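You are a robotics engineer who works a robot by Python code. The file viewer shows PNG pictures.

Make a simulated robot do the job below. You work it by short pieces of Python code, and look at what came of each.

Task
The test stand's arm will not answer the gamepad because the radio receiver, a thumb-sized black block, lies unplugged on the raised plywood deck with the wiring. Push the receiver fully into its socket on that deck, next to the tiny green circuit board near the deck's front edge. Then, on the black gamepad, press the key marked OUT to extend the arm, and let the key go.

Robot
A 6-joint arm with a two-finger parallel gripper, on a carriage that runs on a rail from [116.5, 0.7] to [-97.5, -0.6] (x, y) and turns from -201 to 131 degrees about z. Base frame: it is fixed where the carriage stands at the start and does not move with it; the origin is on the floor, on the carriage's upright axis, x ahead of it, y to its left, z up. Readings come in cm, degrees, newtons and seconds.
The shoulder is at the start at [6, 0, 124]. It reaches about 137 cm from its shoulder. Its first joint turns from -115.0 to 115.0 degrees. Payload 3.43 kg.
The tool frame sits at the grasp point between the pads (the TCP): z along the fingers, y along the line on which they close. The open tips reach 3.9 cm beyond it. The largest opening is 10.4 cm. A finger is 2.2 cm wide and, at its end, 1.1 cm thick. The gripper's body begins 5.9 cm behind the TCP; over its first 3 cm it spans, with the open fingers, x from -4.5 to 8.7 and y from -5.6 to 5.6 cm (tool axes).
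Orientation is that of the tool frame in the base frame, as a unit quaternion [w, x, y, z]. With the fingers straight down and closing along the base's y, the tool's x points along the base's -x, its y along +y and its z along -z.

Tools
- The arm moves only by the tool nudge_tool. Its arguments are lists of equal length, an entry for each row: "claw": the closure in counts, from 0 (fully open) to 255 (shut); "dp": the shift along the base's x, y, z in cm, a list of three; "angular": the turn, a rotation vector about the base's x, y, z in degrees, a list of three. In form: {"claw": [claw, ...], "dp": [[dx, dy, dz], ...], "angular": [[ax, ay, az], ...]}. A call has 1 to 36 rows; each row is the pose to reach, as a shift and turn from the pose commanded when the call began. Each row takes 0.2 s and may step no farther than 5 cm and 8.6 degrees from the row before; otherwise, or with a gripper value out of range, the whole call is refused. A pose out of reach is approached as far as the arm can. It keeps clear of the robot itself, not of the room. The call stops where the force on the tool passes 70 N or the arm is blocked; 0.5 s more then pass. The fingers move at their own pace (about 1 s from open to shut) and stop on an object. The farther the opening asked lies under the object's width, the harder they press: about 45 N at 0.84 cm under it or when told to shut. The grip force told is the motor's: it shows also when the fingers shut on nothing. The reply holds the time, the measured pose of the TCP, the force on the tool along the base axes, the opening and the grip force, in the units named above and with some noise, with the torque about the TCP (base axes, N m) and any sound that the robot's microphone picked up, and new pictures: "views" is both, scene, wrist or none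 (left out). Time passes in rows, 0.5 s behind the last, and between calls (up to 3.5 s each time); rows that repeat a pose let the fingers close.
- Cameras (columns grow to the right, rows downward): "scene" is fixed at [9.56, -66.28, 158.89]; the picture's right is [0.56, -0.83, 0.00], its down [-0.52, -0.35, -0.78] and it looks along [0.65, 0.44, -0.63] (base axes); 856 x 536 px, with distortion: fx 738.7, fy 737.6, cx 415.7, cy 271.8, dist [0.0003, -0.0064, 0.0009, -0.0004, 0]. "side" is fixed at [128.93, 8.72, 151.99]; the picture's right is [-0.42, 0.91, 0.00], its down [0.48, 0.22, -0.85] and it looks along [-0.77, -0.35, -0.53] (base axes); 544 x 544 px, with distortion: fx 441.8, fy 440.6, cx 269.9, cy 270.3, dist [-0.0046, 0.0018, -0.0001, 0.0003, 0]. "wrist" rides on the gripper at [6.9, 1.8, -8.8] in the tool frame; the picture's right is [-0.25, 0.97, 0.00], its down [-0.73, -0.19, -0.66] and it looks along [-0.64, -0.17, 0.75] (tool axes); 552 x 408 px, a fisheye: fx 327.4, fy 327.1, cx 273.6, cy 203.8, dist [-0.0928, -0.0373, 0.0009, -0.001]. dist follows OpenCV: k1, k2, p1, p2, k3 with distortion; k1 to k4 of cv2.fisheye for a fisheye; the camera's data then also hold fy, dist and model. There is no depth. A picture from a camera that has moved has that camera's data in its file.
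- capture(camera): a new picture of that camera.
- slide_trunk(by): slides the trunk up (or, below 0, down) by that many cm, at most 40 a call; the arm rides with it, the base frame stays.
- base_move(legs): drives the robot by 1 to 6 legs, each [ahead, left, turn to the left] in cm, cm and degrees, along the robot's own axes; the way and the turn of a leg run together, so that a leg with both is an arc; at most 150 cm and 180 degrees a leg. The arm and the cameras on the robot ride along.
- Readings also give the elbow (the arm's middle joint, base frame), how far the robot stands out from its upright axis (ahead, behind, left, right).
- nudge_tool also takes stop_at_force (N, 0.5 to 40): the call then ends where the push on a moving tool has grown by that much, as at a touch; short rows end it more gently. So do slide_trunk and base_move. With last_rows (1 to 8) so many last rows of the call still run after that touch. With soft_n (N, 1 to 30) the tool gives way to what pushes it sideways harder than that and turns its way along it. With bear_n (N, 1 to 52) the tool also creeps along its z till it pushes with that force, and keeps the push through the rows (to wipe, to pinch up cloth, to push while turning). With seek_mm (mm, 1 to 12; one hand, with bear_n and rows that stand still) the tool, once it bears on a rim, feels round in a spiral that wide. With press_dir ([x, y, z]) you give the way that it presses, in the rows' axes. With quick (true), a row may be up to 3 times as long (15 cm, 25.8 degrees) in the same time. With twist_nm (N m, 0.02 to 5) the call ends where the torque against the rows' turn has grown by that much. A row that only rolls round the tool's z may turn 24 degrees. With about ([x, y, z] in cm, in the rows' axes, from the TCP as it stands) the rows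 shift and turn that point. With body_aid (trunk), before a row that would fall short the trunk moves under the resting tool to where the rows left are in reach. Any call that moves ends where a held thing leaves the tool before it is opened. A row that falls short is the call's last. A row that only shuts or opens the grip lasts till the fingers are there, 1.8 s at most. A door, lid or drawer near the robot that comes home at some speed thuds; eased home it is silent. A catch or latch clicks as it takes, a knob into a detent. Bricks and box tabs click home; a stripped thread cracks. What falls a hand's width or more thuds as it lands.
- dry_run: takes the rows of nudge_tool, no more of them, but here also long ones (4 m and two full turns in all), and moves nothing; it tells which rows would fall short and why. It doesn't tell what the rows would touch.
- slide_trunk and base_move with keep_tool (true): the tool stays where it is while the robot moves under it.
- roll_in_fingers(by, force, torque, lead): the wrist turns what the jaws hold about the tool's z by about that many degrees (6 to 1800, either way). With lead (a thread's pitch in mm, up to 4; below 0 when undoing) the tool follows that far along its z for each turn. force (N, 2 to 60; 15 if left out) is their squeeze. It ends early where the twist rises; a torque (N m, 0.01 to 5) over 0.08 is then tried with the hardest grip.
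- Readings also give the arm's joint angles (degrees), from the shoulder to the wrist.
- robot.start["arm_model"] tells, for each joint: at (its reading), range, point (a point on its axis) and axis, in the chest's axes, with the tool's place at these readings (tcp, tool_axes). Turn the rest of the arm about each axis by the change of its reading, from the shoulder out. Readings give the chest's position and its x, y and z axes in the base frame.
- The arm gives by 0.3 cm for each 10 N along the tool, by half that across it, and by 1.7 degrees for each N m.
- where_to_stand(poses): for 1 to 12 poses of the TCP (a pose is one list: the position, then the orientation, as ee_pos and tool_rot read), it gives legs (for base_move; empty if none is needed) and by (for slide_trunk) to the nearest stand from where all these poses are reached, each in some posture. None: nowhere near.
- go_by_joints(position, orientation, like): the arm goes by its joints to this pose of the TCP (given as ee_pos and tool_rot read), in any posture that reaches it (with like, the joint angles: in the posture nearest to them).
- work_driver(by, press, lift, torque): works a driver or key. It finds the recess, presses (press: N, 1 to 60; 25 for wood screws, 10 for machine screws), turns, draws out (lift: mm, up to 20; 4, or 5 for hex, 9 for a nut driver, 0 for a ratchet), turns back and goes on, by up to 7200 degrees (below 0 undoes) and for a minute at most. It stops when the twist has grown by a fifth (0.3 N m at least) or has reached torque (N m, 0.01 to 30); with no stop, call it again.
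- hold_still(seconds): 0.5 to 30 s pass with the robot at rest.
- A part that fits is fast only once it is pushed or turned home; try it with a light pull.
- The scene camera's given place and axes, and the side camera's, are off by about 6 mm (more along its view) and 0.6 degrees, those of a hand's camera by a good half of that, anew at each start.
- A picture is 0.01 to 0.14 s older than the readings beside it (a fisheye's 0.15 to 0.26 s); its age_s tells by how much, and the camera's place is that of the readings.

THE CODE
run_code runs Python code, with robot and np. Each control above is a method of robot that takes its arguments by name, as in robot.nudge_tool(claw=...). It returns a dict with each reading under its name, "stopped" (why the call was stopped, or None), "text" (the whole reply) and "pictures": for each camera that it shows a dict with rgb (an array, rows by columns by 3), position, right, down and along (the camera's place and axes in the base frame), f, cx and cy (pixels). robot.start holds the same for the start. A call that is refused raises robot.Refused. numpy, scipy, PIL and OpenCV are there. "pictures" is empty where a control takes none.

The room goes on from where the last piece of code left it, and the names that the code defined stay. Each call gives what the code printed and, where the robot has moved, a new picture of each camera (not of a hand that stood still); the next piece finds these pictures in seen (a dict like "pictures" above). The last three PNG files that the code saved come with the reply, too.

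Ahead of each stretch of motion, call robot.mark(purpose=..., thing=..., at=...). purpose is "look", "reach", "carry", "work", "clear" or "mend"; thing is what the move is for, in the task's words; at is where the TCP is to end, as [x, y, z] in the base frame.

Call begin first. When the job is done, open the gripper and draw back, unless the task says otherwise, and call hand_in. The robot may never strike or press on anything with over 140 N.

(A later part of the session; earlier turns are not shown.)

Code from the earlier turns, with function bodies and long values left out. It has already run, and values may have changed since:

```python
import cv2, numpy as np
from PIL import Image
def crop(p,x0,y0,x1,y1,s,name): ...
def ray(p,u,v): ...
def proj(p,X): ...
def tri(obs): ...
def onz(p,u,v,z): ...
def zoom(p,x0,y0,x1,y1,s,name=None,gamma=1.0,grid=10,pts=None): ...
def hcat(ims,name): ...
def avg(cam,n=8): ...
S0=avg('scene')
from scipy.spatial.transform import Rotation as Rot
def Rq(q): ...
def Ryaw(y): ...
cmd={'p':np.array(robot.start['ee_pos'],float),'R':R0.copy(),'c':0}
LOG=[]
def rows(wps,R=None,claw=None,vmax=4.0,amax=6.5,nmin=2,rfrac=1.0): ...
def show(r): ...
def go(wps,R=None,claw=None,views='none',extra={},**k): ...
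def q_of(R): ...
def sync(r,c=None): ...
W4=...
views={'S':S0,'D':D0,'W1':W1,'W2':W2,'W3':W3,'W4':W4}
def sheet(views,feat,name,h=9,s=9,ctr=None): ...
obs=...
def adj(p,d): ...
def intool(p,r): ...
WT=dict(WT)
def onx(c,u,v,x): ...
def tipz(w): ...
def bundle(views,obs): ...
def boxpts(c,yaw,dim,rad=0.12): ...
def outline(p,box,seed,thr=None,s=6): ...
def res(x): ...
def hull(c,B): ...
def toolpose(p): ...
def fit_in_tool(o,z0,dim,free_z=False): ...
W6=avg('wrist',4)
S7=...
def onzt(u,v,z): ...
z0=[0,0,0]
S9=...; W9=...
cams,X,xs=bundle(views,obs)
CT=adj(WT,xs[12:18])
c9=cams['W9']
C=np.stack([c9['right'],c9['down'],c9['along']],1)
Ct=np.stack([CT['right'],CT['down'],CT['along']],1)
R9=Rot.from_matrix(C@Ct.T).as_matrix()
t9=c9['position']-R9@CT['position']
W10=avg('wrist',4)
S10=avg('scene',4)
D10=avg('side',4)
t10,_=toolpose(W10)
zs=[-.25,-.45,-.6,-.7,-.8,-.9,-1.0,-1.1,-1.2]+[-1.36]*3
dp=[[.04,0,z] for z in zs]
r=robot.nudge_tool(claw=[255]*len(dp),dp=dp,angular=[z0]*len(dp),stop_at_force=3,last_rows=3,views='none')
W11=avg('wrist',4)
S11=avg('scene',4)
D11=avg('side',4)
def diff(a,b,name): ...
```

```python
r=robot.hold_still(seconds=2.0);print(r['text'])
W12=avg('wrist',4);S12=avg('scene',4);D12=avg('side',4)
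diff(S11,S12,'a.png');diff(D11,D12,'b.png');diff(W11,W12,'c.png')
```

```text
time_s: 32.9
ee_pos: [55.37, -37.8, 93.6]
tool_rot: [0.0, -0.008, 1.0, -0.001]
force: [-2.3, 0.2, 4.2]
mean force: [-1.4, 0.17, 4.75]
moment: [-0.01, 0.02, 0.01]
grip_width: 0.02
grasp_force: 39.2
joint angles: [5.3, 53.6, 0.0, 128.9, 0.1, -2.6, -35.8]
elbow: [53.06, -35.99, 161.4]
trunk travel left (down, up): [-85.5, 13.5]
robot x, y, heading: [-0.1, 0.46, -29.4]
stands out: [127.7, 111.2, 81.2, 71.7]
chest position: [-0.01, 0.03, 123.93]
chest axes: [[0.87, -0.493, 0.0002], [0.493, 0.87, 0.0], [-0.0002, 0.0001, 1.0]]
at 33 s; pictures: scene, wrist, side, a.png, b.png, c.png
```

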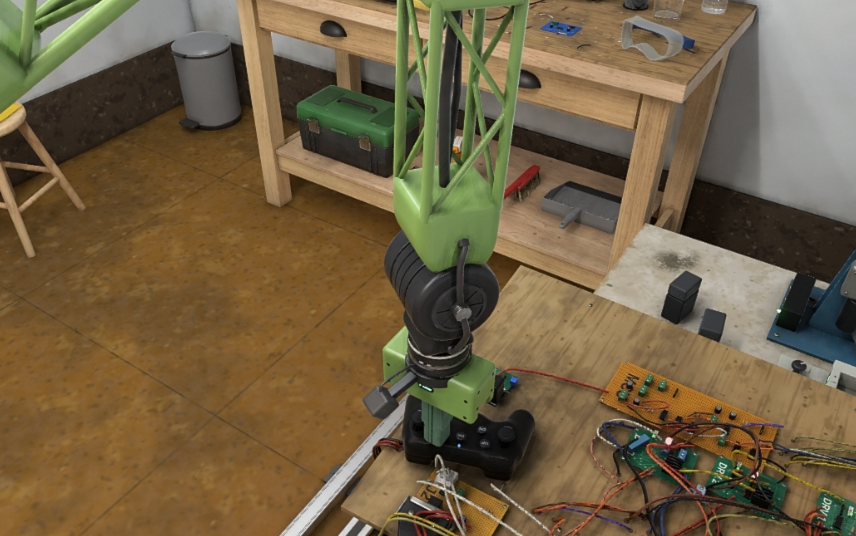

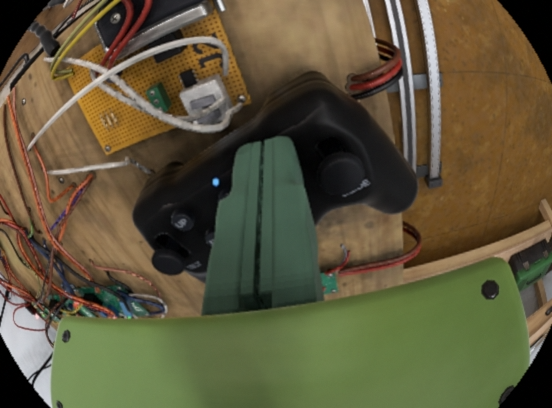

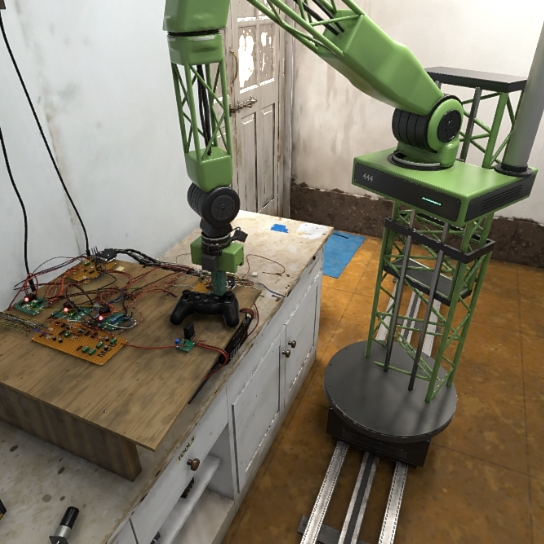

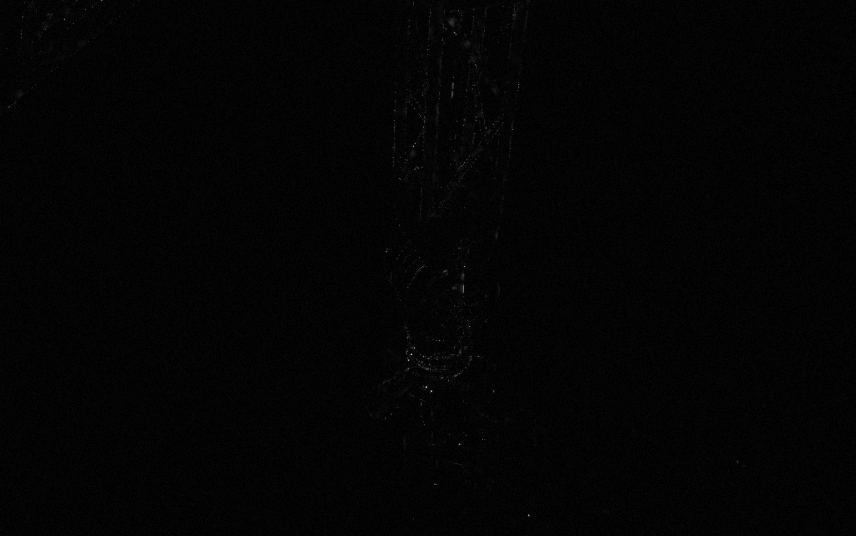

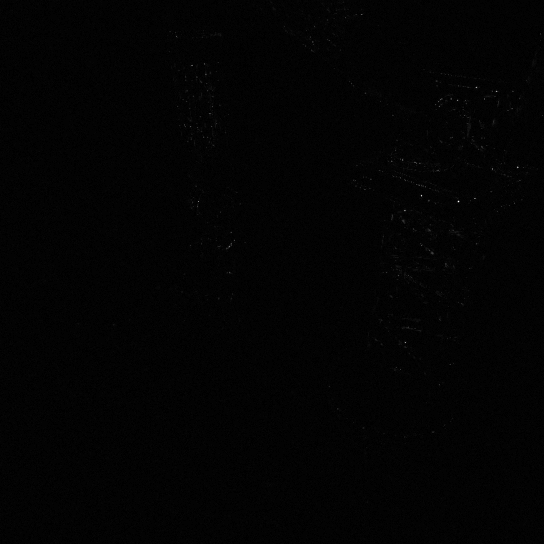

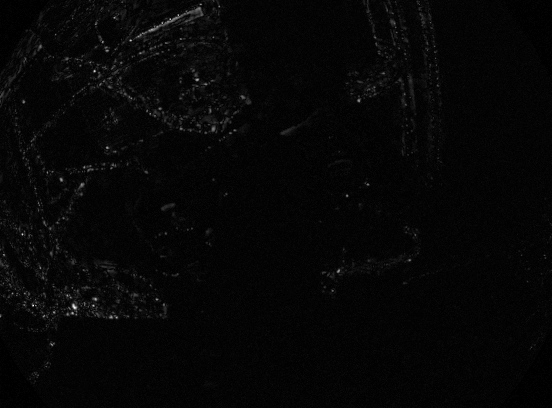

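```python
cmd['p']=np.array([55.32,-37.85,93.42]);cmd['R']=Ryaw(0.95);cmd['c']=255
az=np.radians(-35);axis=np.array([np.sin(az),-np.cos(az),0])
Rf=Rot.from_rotvec(axis*27,degrees=True).as_matrix()@Ryaw(-18);print('fingers',Rf[:,2])
wp=[[55.32,-37.85,97.5],[56.5,-38.7,104],[61,-41.8,113]]
a,p,R,c=rows(wp,Rf,0,vmax=2.4)
n=len(a['dp']);zz=np.array(a['dp'])[:,2];t=np.clip((np.arange(1,n+1)-np.argmax(zz>3))/(n-np.argmax(zz>3)),0,1);t[zz<=3]=0;e=3*t**2-2*t**3
rv=Rot.from_matrix(Rf@cmd['R'].T).as_rotvec(degrees=True);a['angular']=(e[:,None]*rv).round(3).tolist();a['claw']=[int(round(255*(1-x))) for x in e]
d=robot.dry_run(**a)['text'];print(n,d,zz,a['claw'])
if 'every row' in d:
    robot.mark(purpose='clear',thing='OUT key on the gamepad',at=[61,-41.8,113])
    r=robot.nudge_tool(**a,views='none');cmd.update(p=p,R=R,c=0);print(r['text']);LOG.append(r)
    W13=avg('wrist',6);S13=avg('scene',6);D13=avg('side',4)
    zoom(W13,100,100,440,330,4,'a.png',gamma=.7,grid=20)
    zoom(S13,395,355,545,485,8,'b.png',gamma=.6)
    diff(S0,S13,'c.png')
```

```text
fingers [ 0.37 -0.26 -0.89]
14 every row is in reach [ 0.31  1.19  2.52  4.21  6.19  8.33 10.48 12.53 14.45 16.15 17.57 18.65
 19.34 19.58] [255, 255, 255, 249, 233, 208, 178, 145, 110, 77, 47, 22, 6, 0]
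time_s: 36.0
ee_pos: [60.93, -41.74, 113.37]
tool_rot: [0.211, 0.148, 0.961, -0.104]
force: [0.5, 0.2, -0.3]
moment: [-0.02, 0.02, 0.02]
grip_width: 10.41
grasp_force: 0.0
joint angles: [5.2, 36.7, 0.0, 132.5, 0.6, -16.3, -17.7]
elbow: [42.08, -28.24, 176.7]
joints allow a turn about the tool's z of: [190.0, -150.0]
trunk travel left (down, up): [-85.5, 13.5]
robot x, y, heading: [-0.1, 0.46, -29.4]
stands out: [127.7, 111.2, 81.2, 71.7]
chest position: [-0.0, 0.03, 123.93]
chest axes: [[0.87, -0.4931, 0.0001], [0.4931, 0.87, 0.0], [-0.0001, 0.0, 1.0]]
at 36 s; pictures: scene, wrist, side, a.png, b.png, c.png
```

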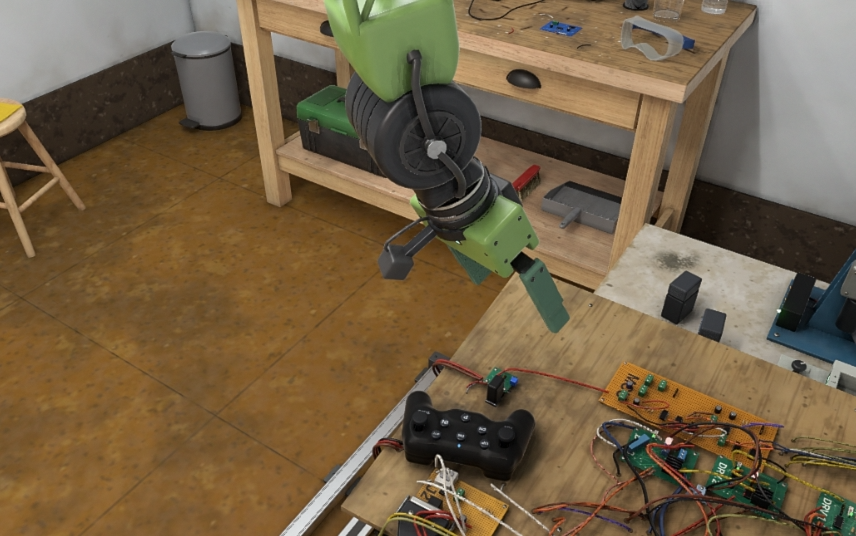

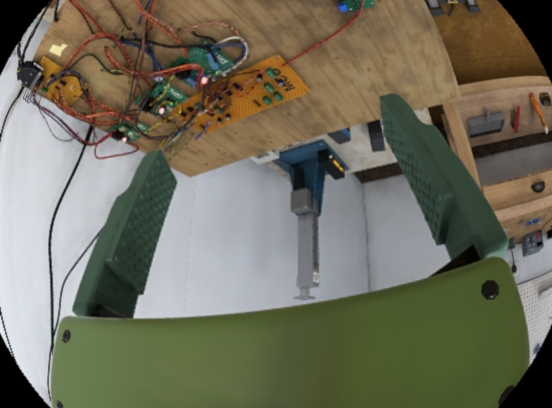

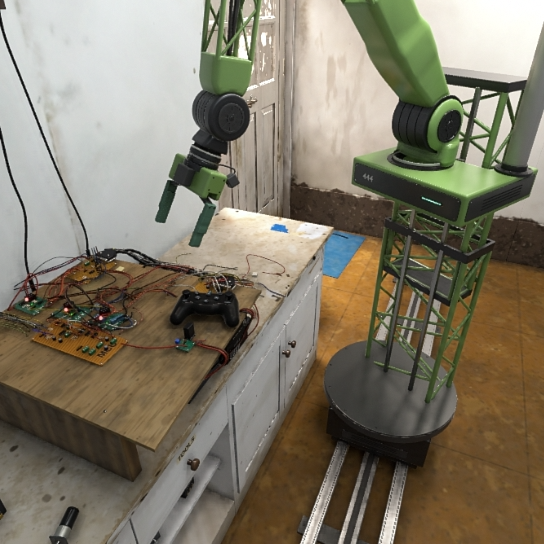

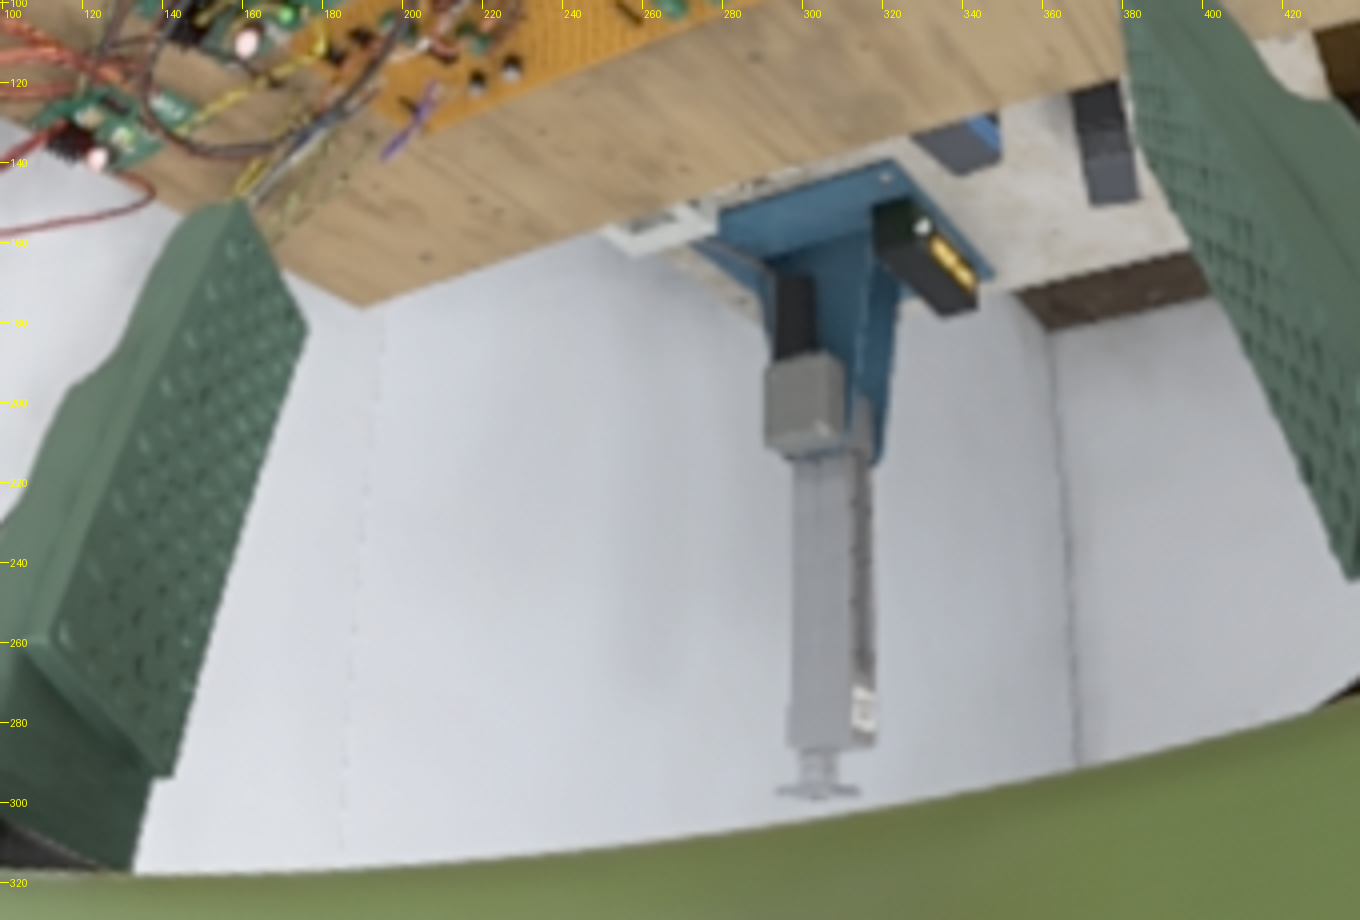

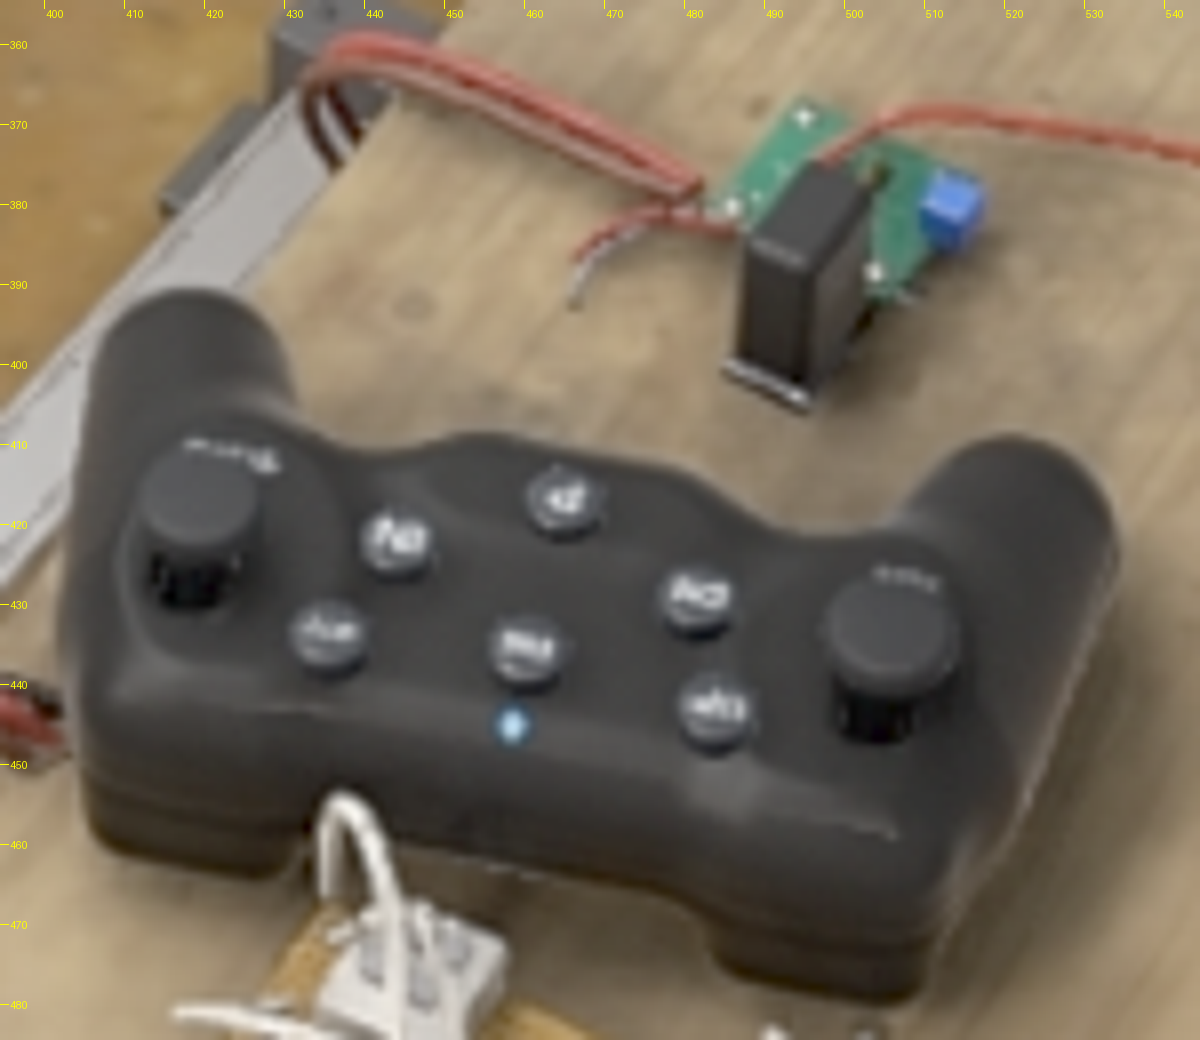

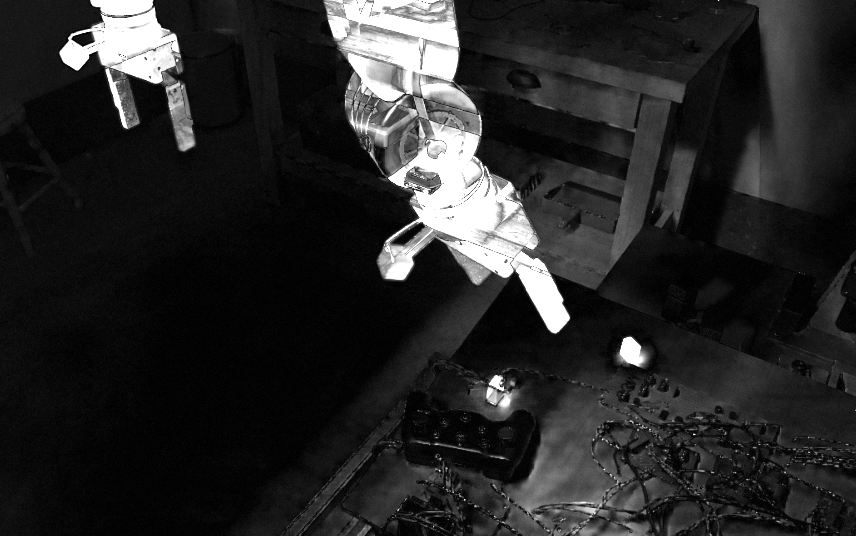

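```python
W13=avg('wrist',16)
hcat([zoom(W4,5,160,65,235,9,gamma=.8),zoom(W6,0,180,55,255,9,gamma=.8),zoom(W13,310,135,355,185,12,gamma=.8)],'a.png')
zoom(W13,280,255,335,310,14,'b.png',gamma=1.5)
hcat([zoom(s,765,265,815,335,7,gamma=.7) for s in(S0,S9,S11,S13)],'c.png')
c13=adj(W13,xs[12:18])
print('led',tri([(cams['S'],778.5,310.3),(c13,330,156.3)]),'screw',tri([(cams['S'],776.3,334),(c13,320.5,144)]))
```

```text
led (array([123.32, -64.44,  73.99]), [0.25, 0.25]) screw (array([120.13, -65.58,  71.48]), [0.23, 0.23])
at 36 s; pictures: a.png, b.png, c.png
```

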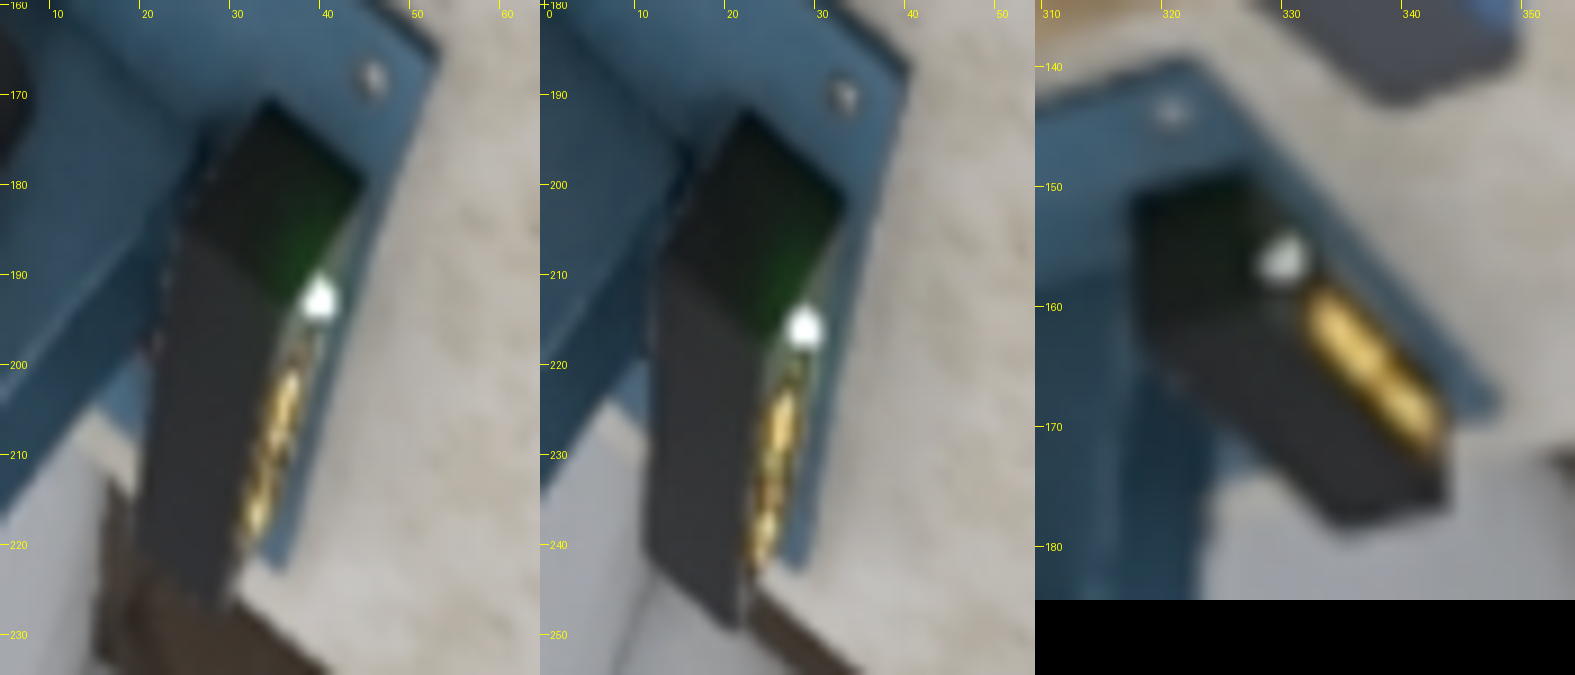

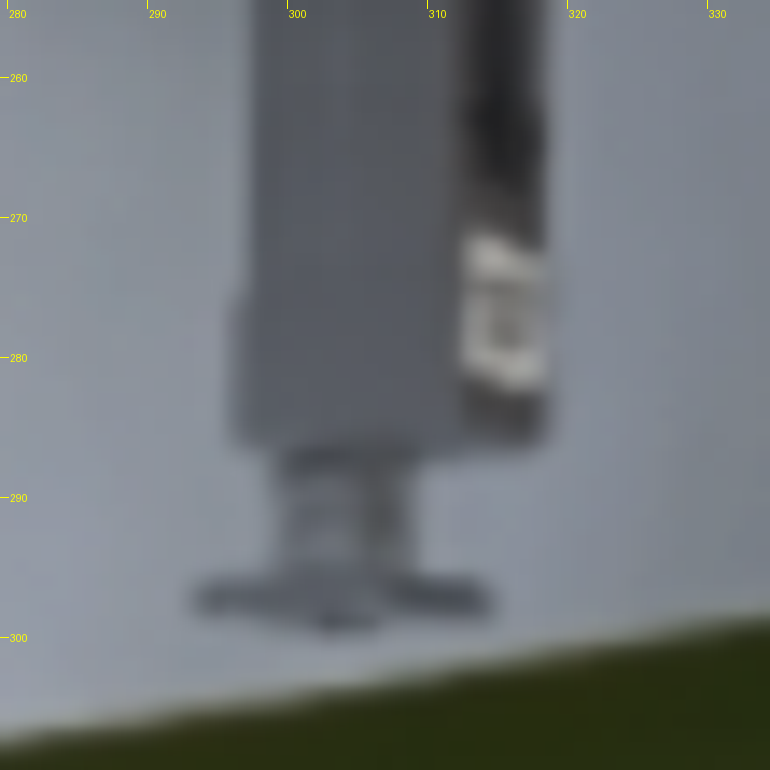

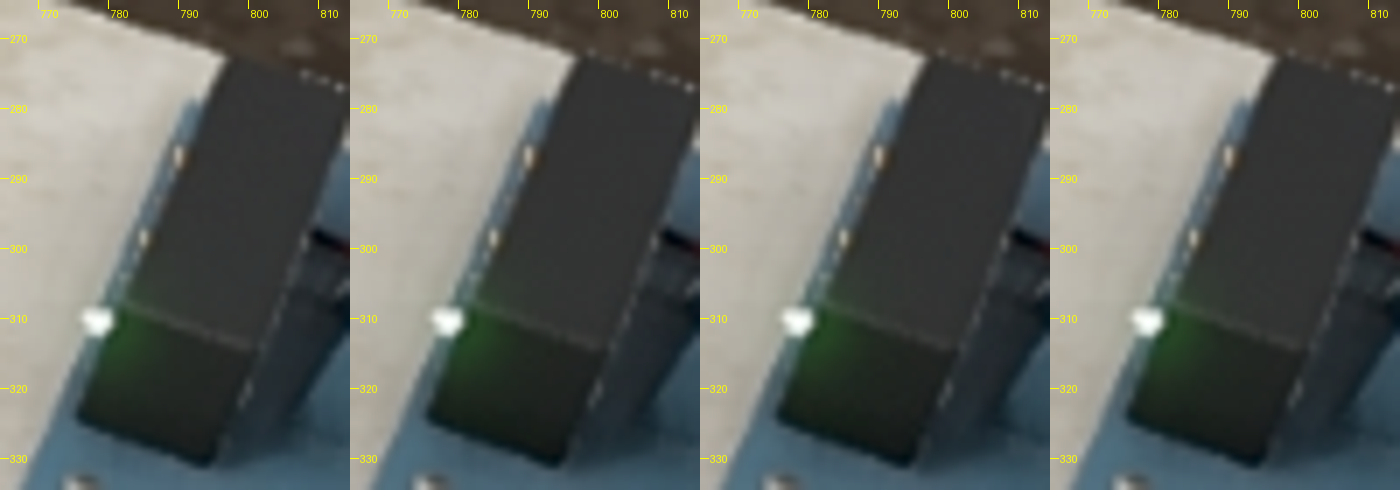

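```python
r=robot.hold_still(seconds=3.0);print(r['text'].split('\n')[0],[l for l in r['text'].split('\n') if 'heard' in l])
W14=avg('wrist',16)
hcat([zoom(W13,260,130,370,320,5,gamma=.9),zoom(W14,260,130,370,320,5,gamma=.9)],'a.png')
c14=adj(W14,xs[12:18]);o,d=ray(c14,305,215)
print('gearbox',tri([(cams['S'],845.7,292.7),(c14,305,206.5)]))
for uv in[(305,215),(304,286),(303,297)]:
    o,d=ray(c14,*uv);print(uv,o+d*(125-o[0])/d[0])
```

```text
time_s: 39.0 []
gearbox (array([118.92, -71.44,  86.87]), [2.09, 2.09])
(305, 215) [125.   -73.19  88.69]
(304, 286) [125.  -73.7 107.6]
(303, 297) [125.   -73.98 110.43]
at 39 s; pictures: scene, wrist, side, a.png
```

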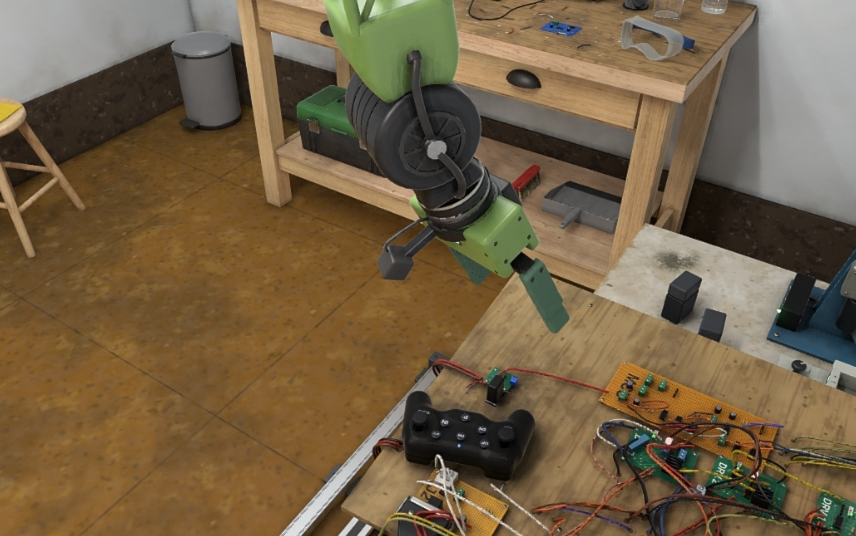

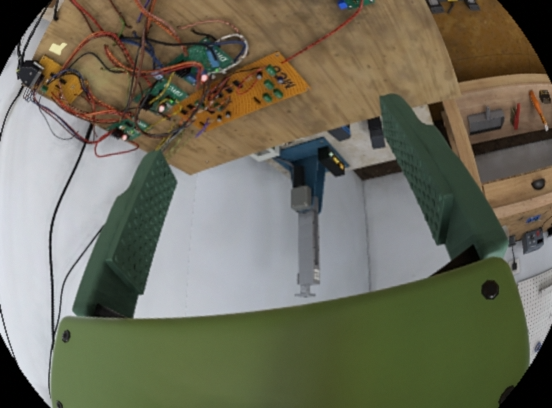

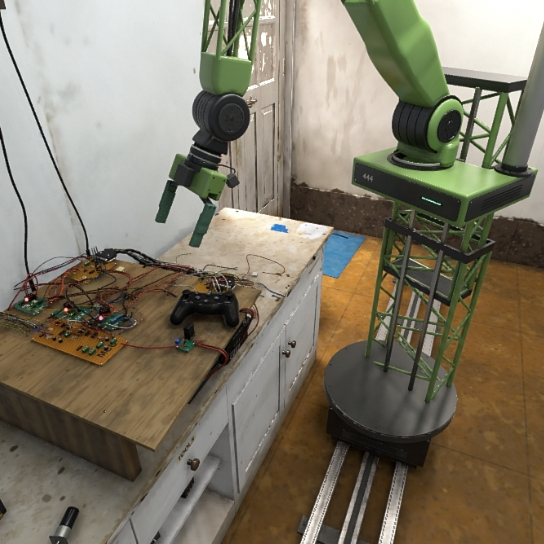

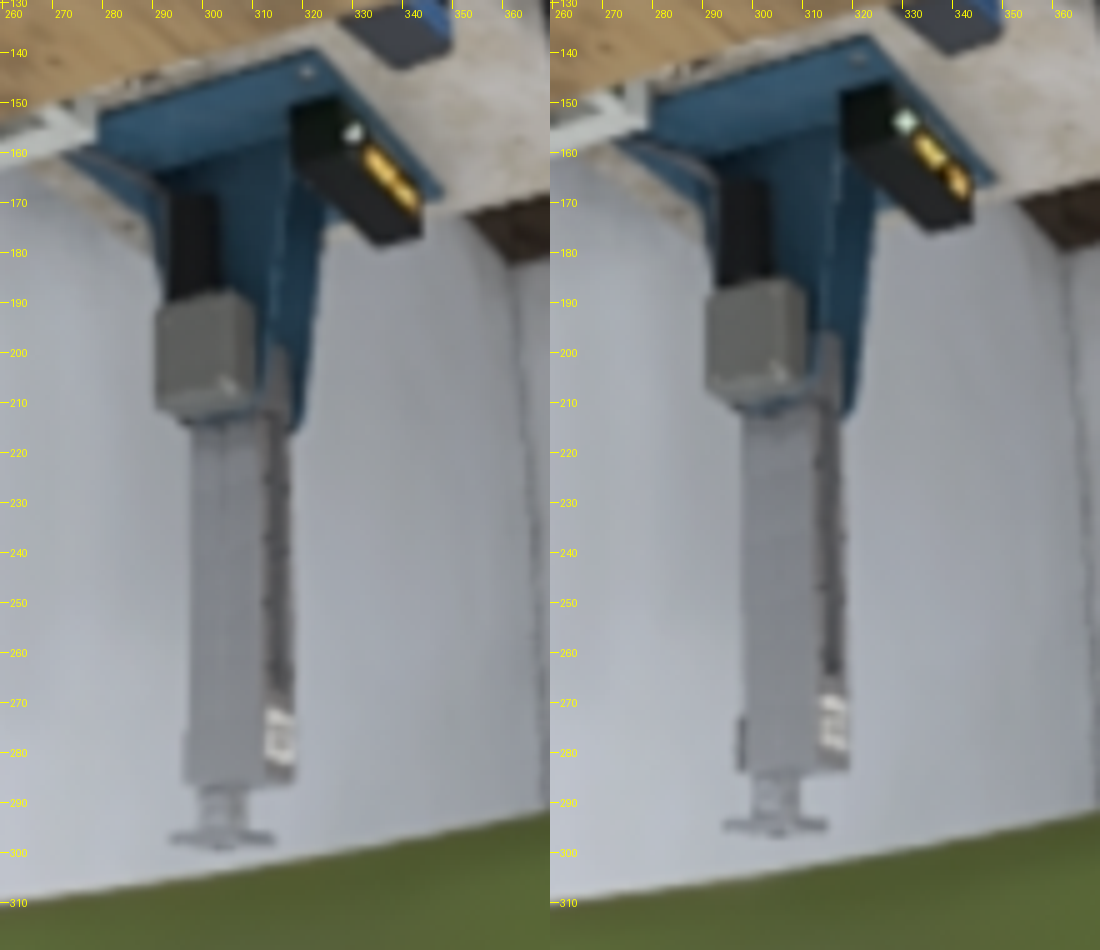

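```python
S14=avg('scene',12)
L=[S0,S7,S9,S10,S11,S12,S13,S14]
hcat([zoom(s,780,275,800,315,9,gamma=.7,grid=0) for s in L],'a.png')
hcat([zoom(s,818,365,838,390,9,gamma=1,grid=0) for s in L],'b.png')
for s in L: print(s['rgb'][284:290,788:792].astype(float).mean((0,1)),s['rgb'][296:301,783:787].astype(float).mean((0,1)),s['rgb'][374:385,825:831].astype(float).mean((0,1)),s['rgb'][443:448,456:461].astype(float).mean((0,1)))
def rect(c,x0,x1,z0,z1,y,s=50):
    xx,zz=np.meshgrid(np.arange(x1,x0,-1/s),np.arange(z1,z0,-1/s));uv=proj(c,np.stack([xx.ravel(),np.full(xx.size,y),zz.ravel()],1)).reshape(*xx.shape,2).astype(np.float32)
    return Image.fromarray(cv2.remap(c['rgb'],uv[...,0],uv[...,1],cv2.INTER_CUBIC))
led=tri([(cams['S'],778.5,310.3),(c14,330.5,153.7),(cams['W4'],40,192.7)]);print(led)
l=led[0]
hcat([rect(c,l[0]-1.5,l[0]+10,l[2]-3,l[2]+2.5,l[1]-.1,40) for c in(cams['W4'],c13,c14)],'c.png')
```

```text
[83.12 85.33 82.5 ] [78.75 84.9  82.35] [152.8  160.95 146.5 ] [65.76 83.08 96.84]
[80.   81.17 77.79] [76.05 80.9  77.2 ] [140.53 149.11 135.36] [61.76 79.8  93.96]
[80.42 81.96 78.75] [76.2  81.55 78.15] [142.33 150.71 136.83] [55.24 74.92 89.56]
[80.83 82.25 79.12] [76.65 81.7  78.5 ] [142.82 151.44 137.32] [48.28 68.56 84.8 ]
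[81.04 82.33 79.04] [76.55 82.05 78.4 ] [142.71 150.94 136.88] [48.28 69.08 86.16]
[80.75 82.29 79.46] [76.65 81.7  78.35] [142.62 151.   136.83] [49.44 71.56 89.56]
[80.88 82.17 79.42] [76.25 81.3  77.9 ] [141.52 150.   136.05] [61.32 81.24 96.88]
[80.83 82.29 79.46] [76.45 81.3  77.8 ] [141.47 150.05 136.08] [61.36 81.08 96.84]
(array([124.42, -64.5 ,  72.75]), [0.1, 0.01, 0.11])
at 39 s; pictures: a.png, b.png, c.png
```

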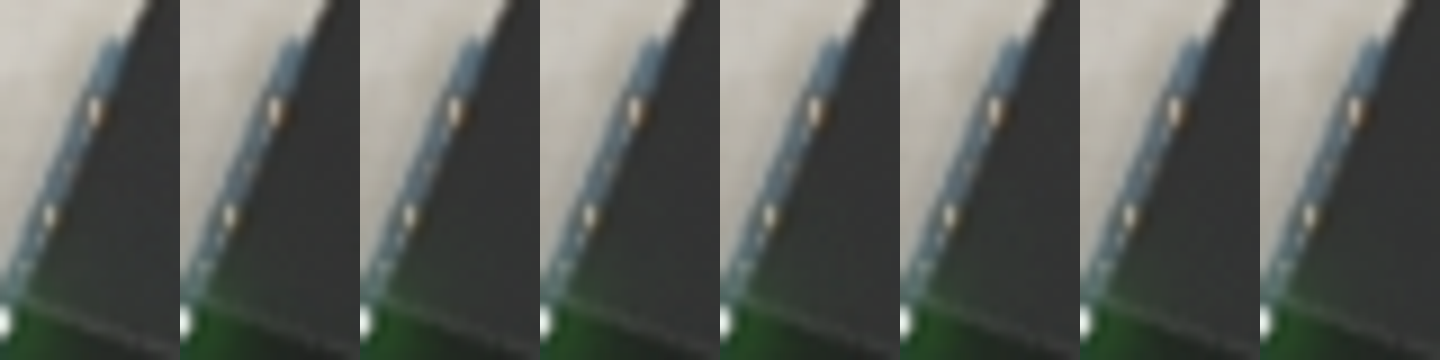

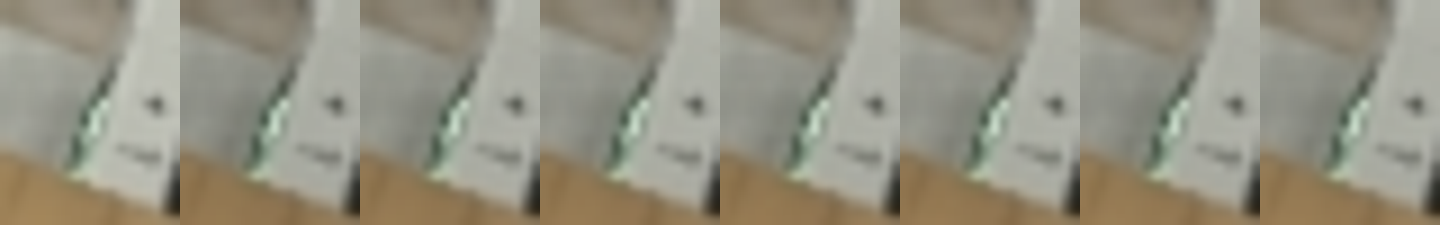

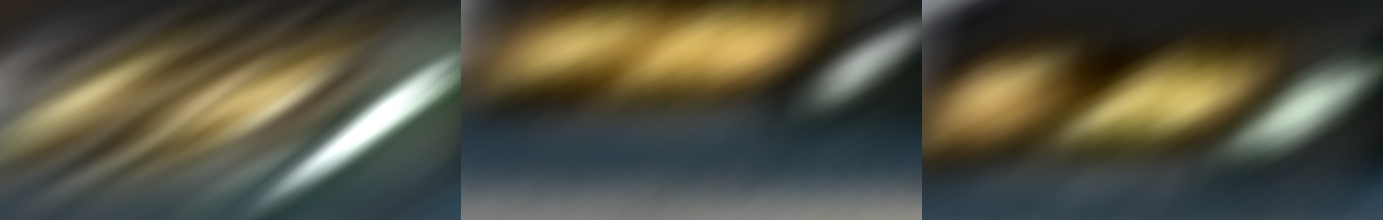

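Request:
hand_in()

```text
Handed in.
```

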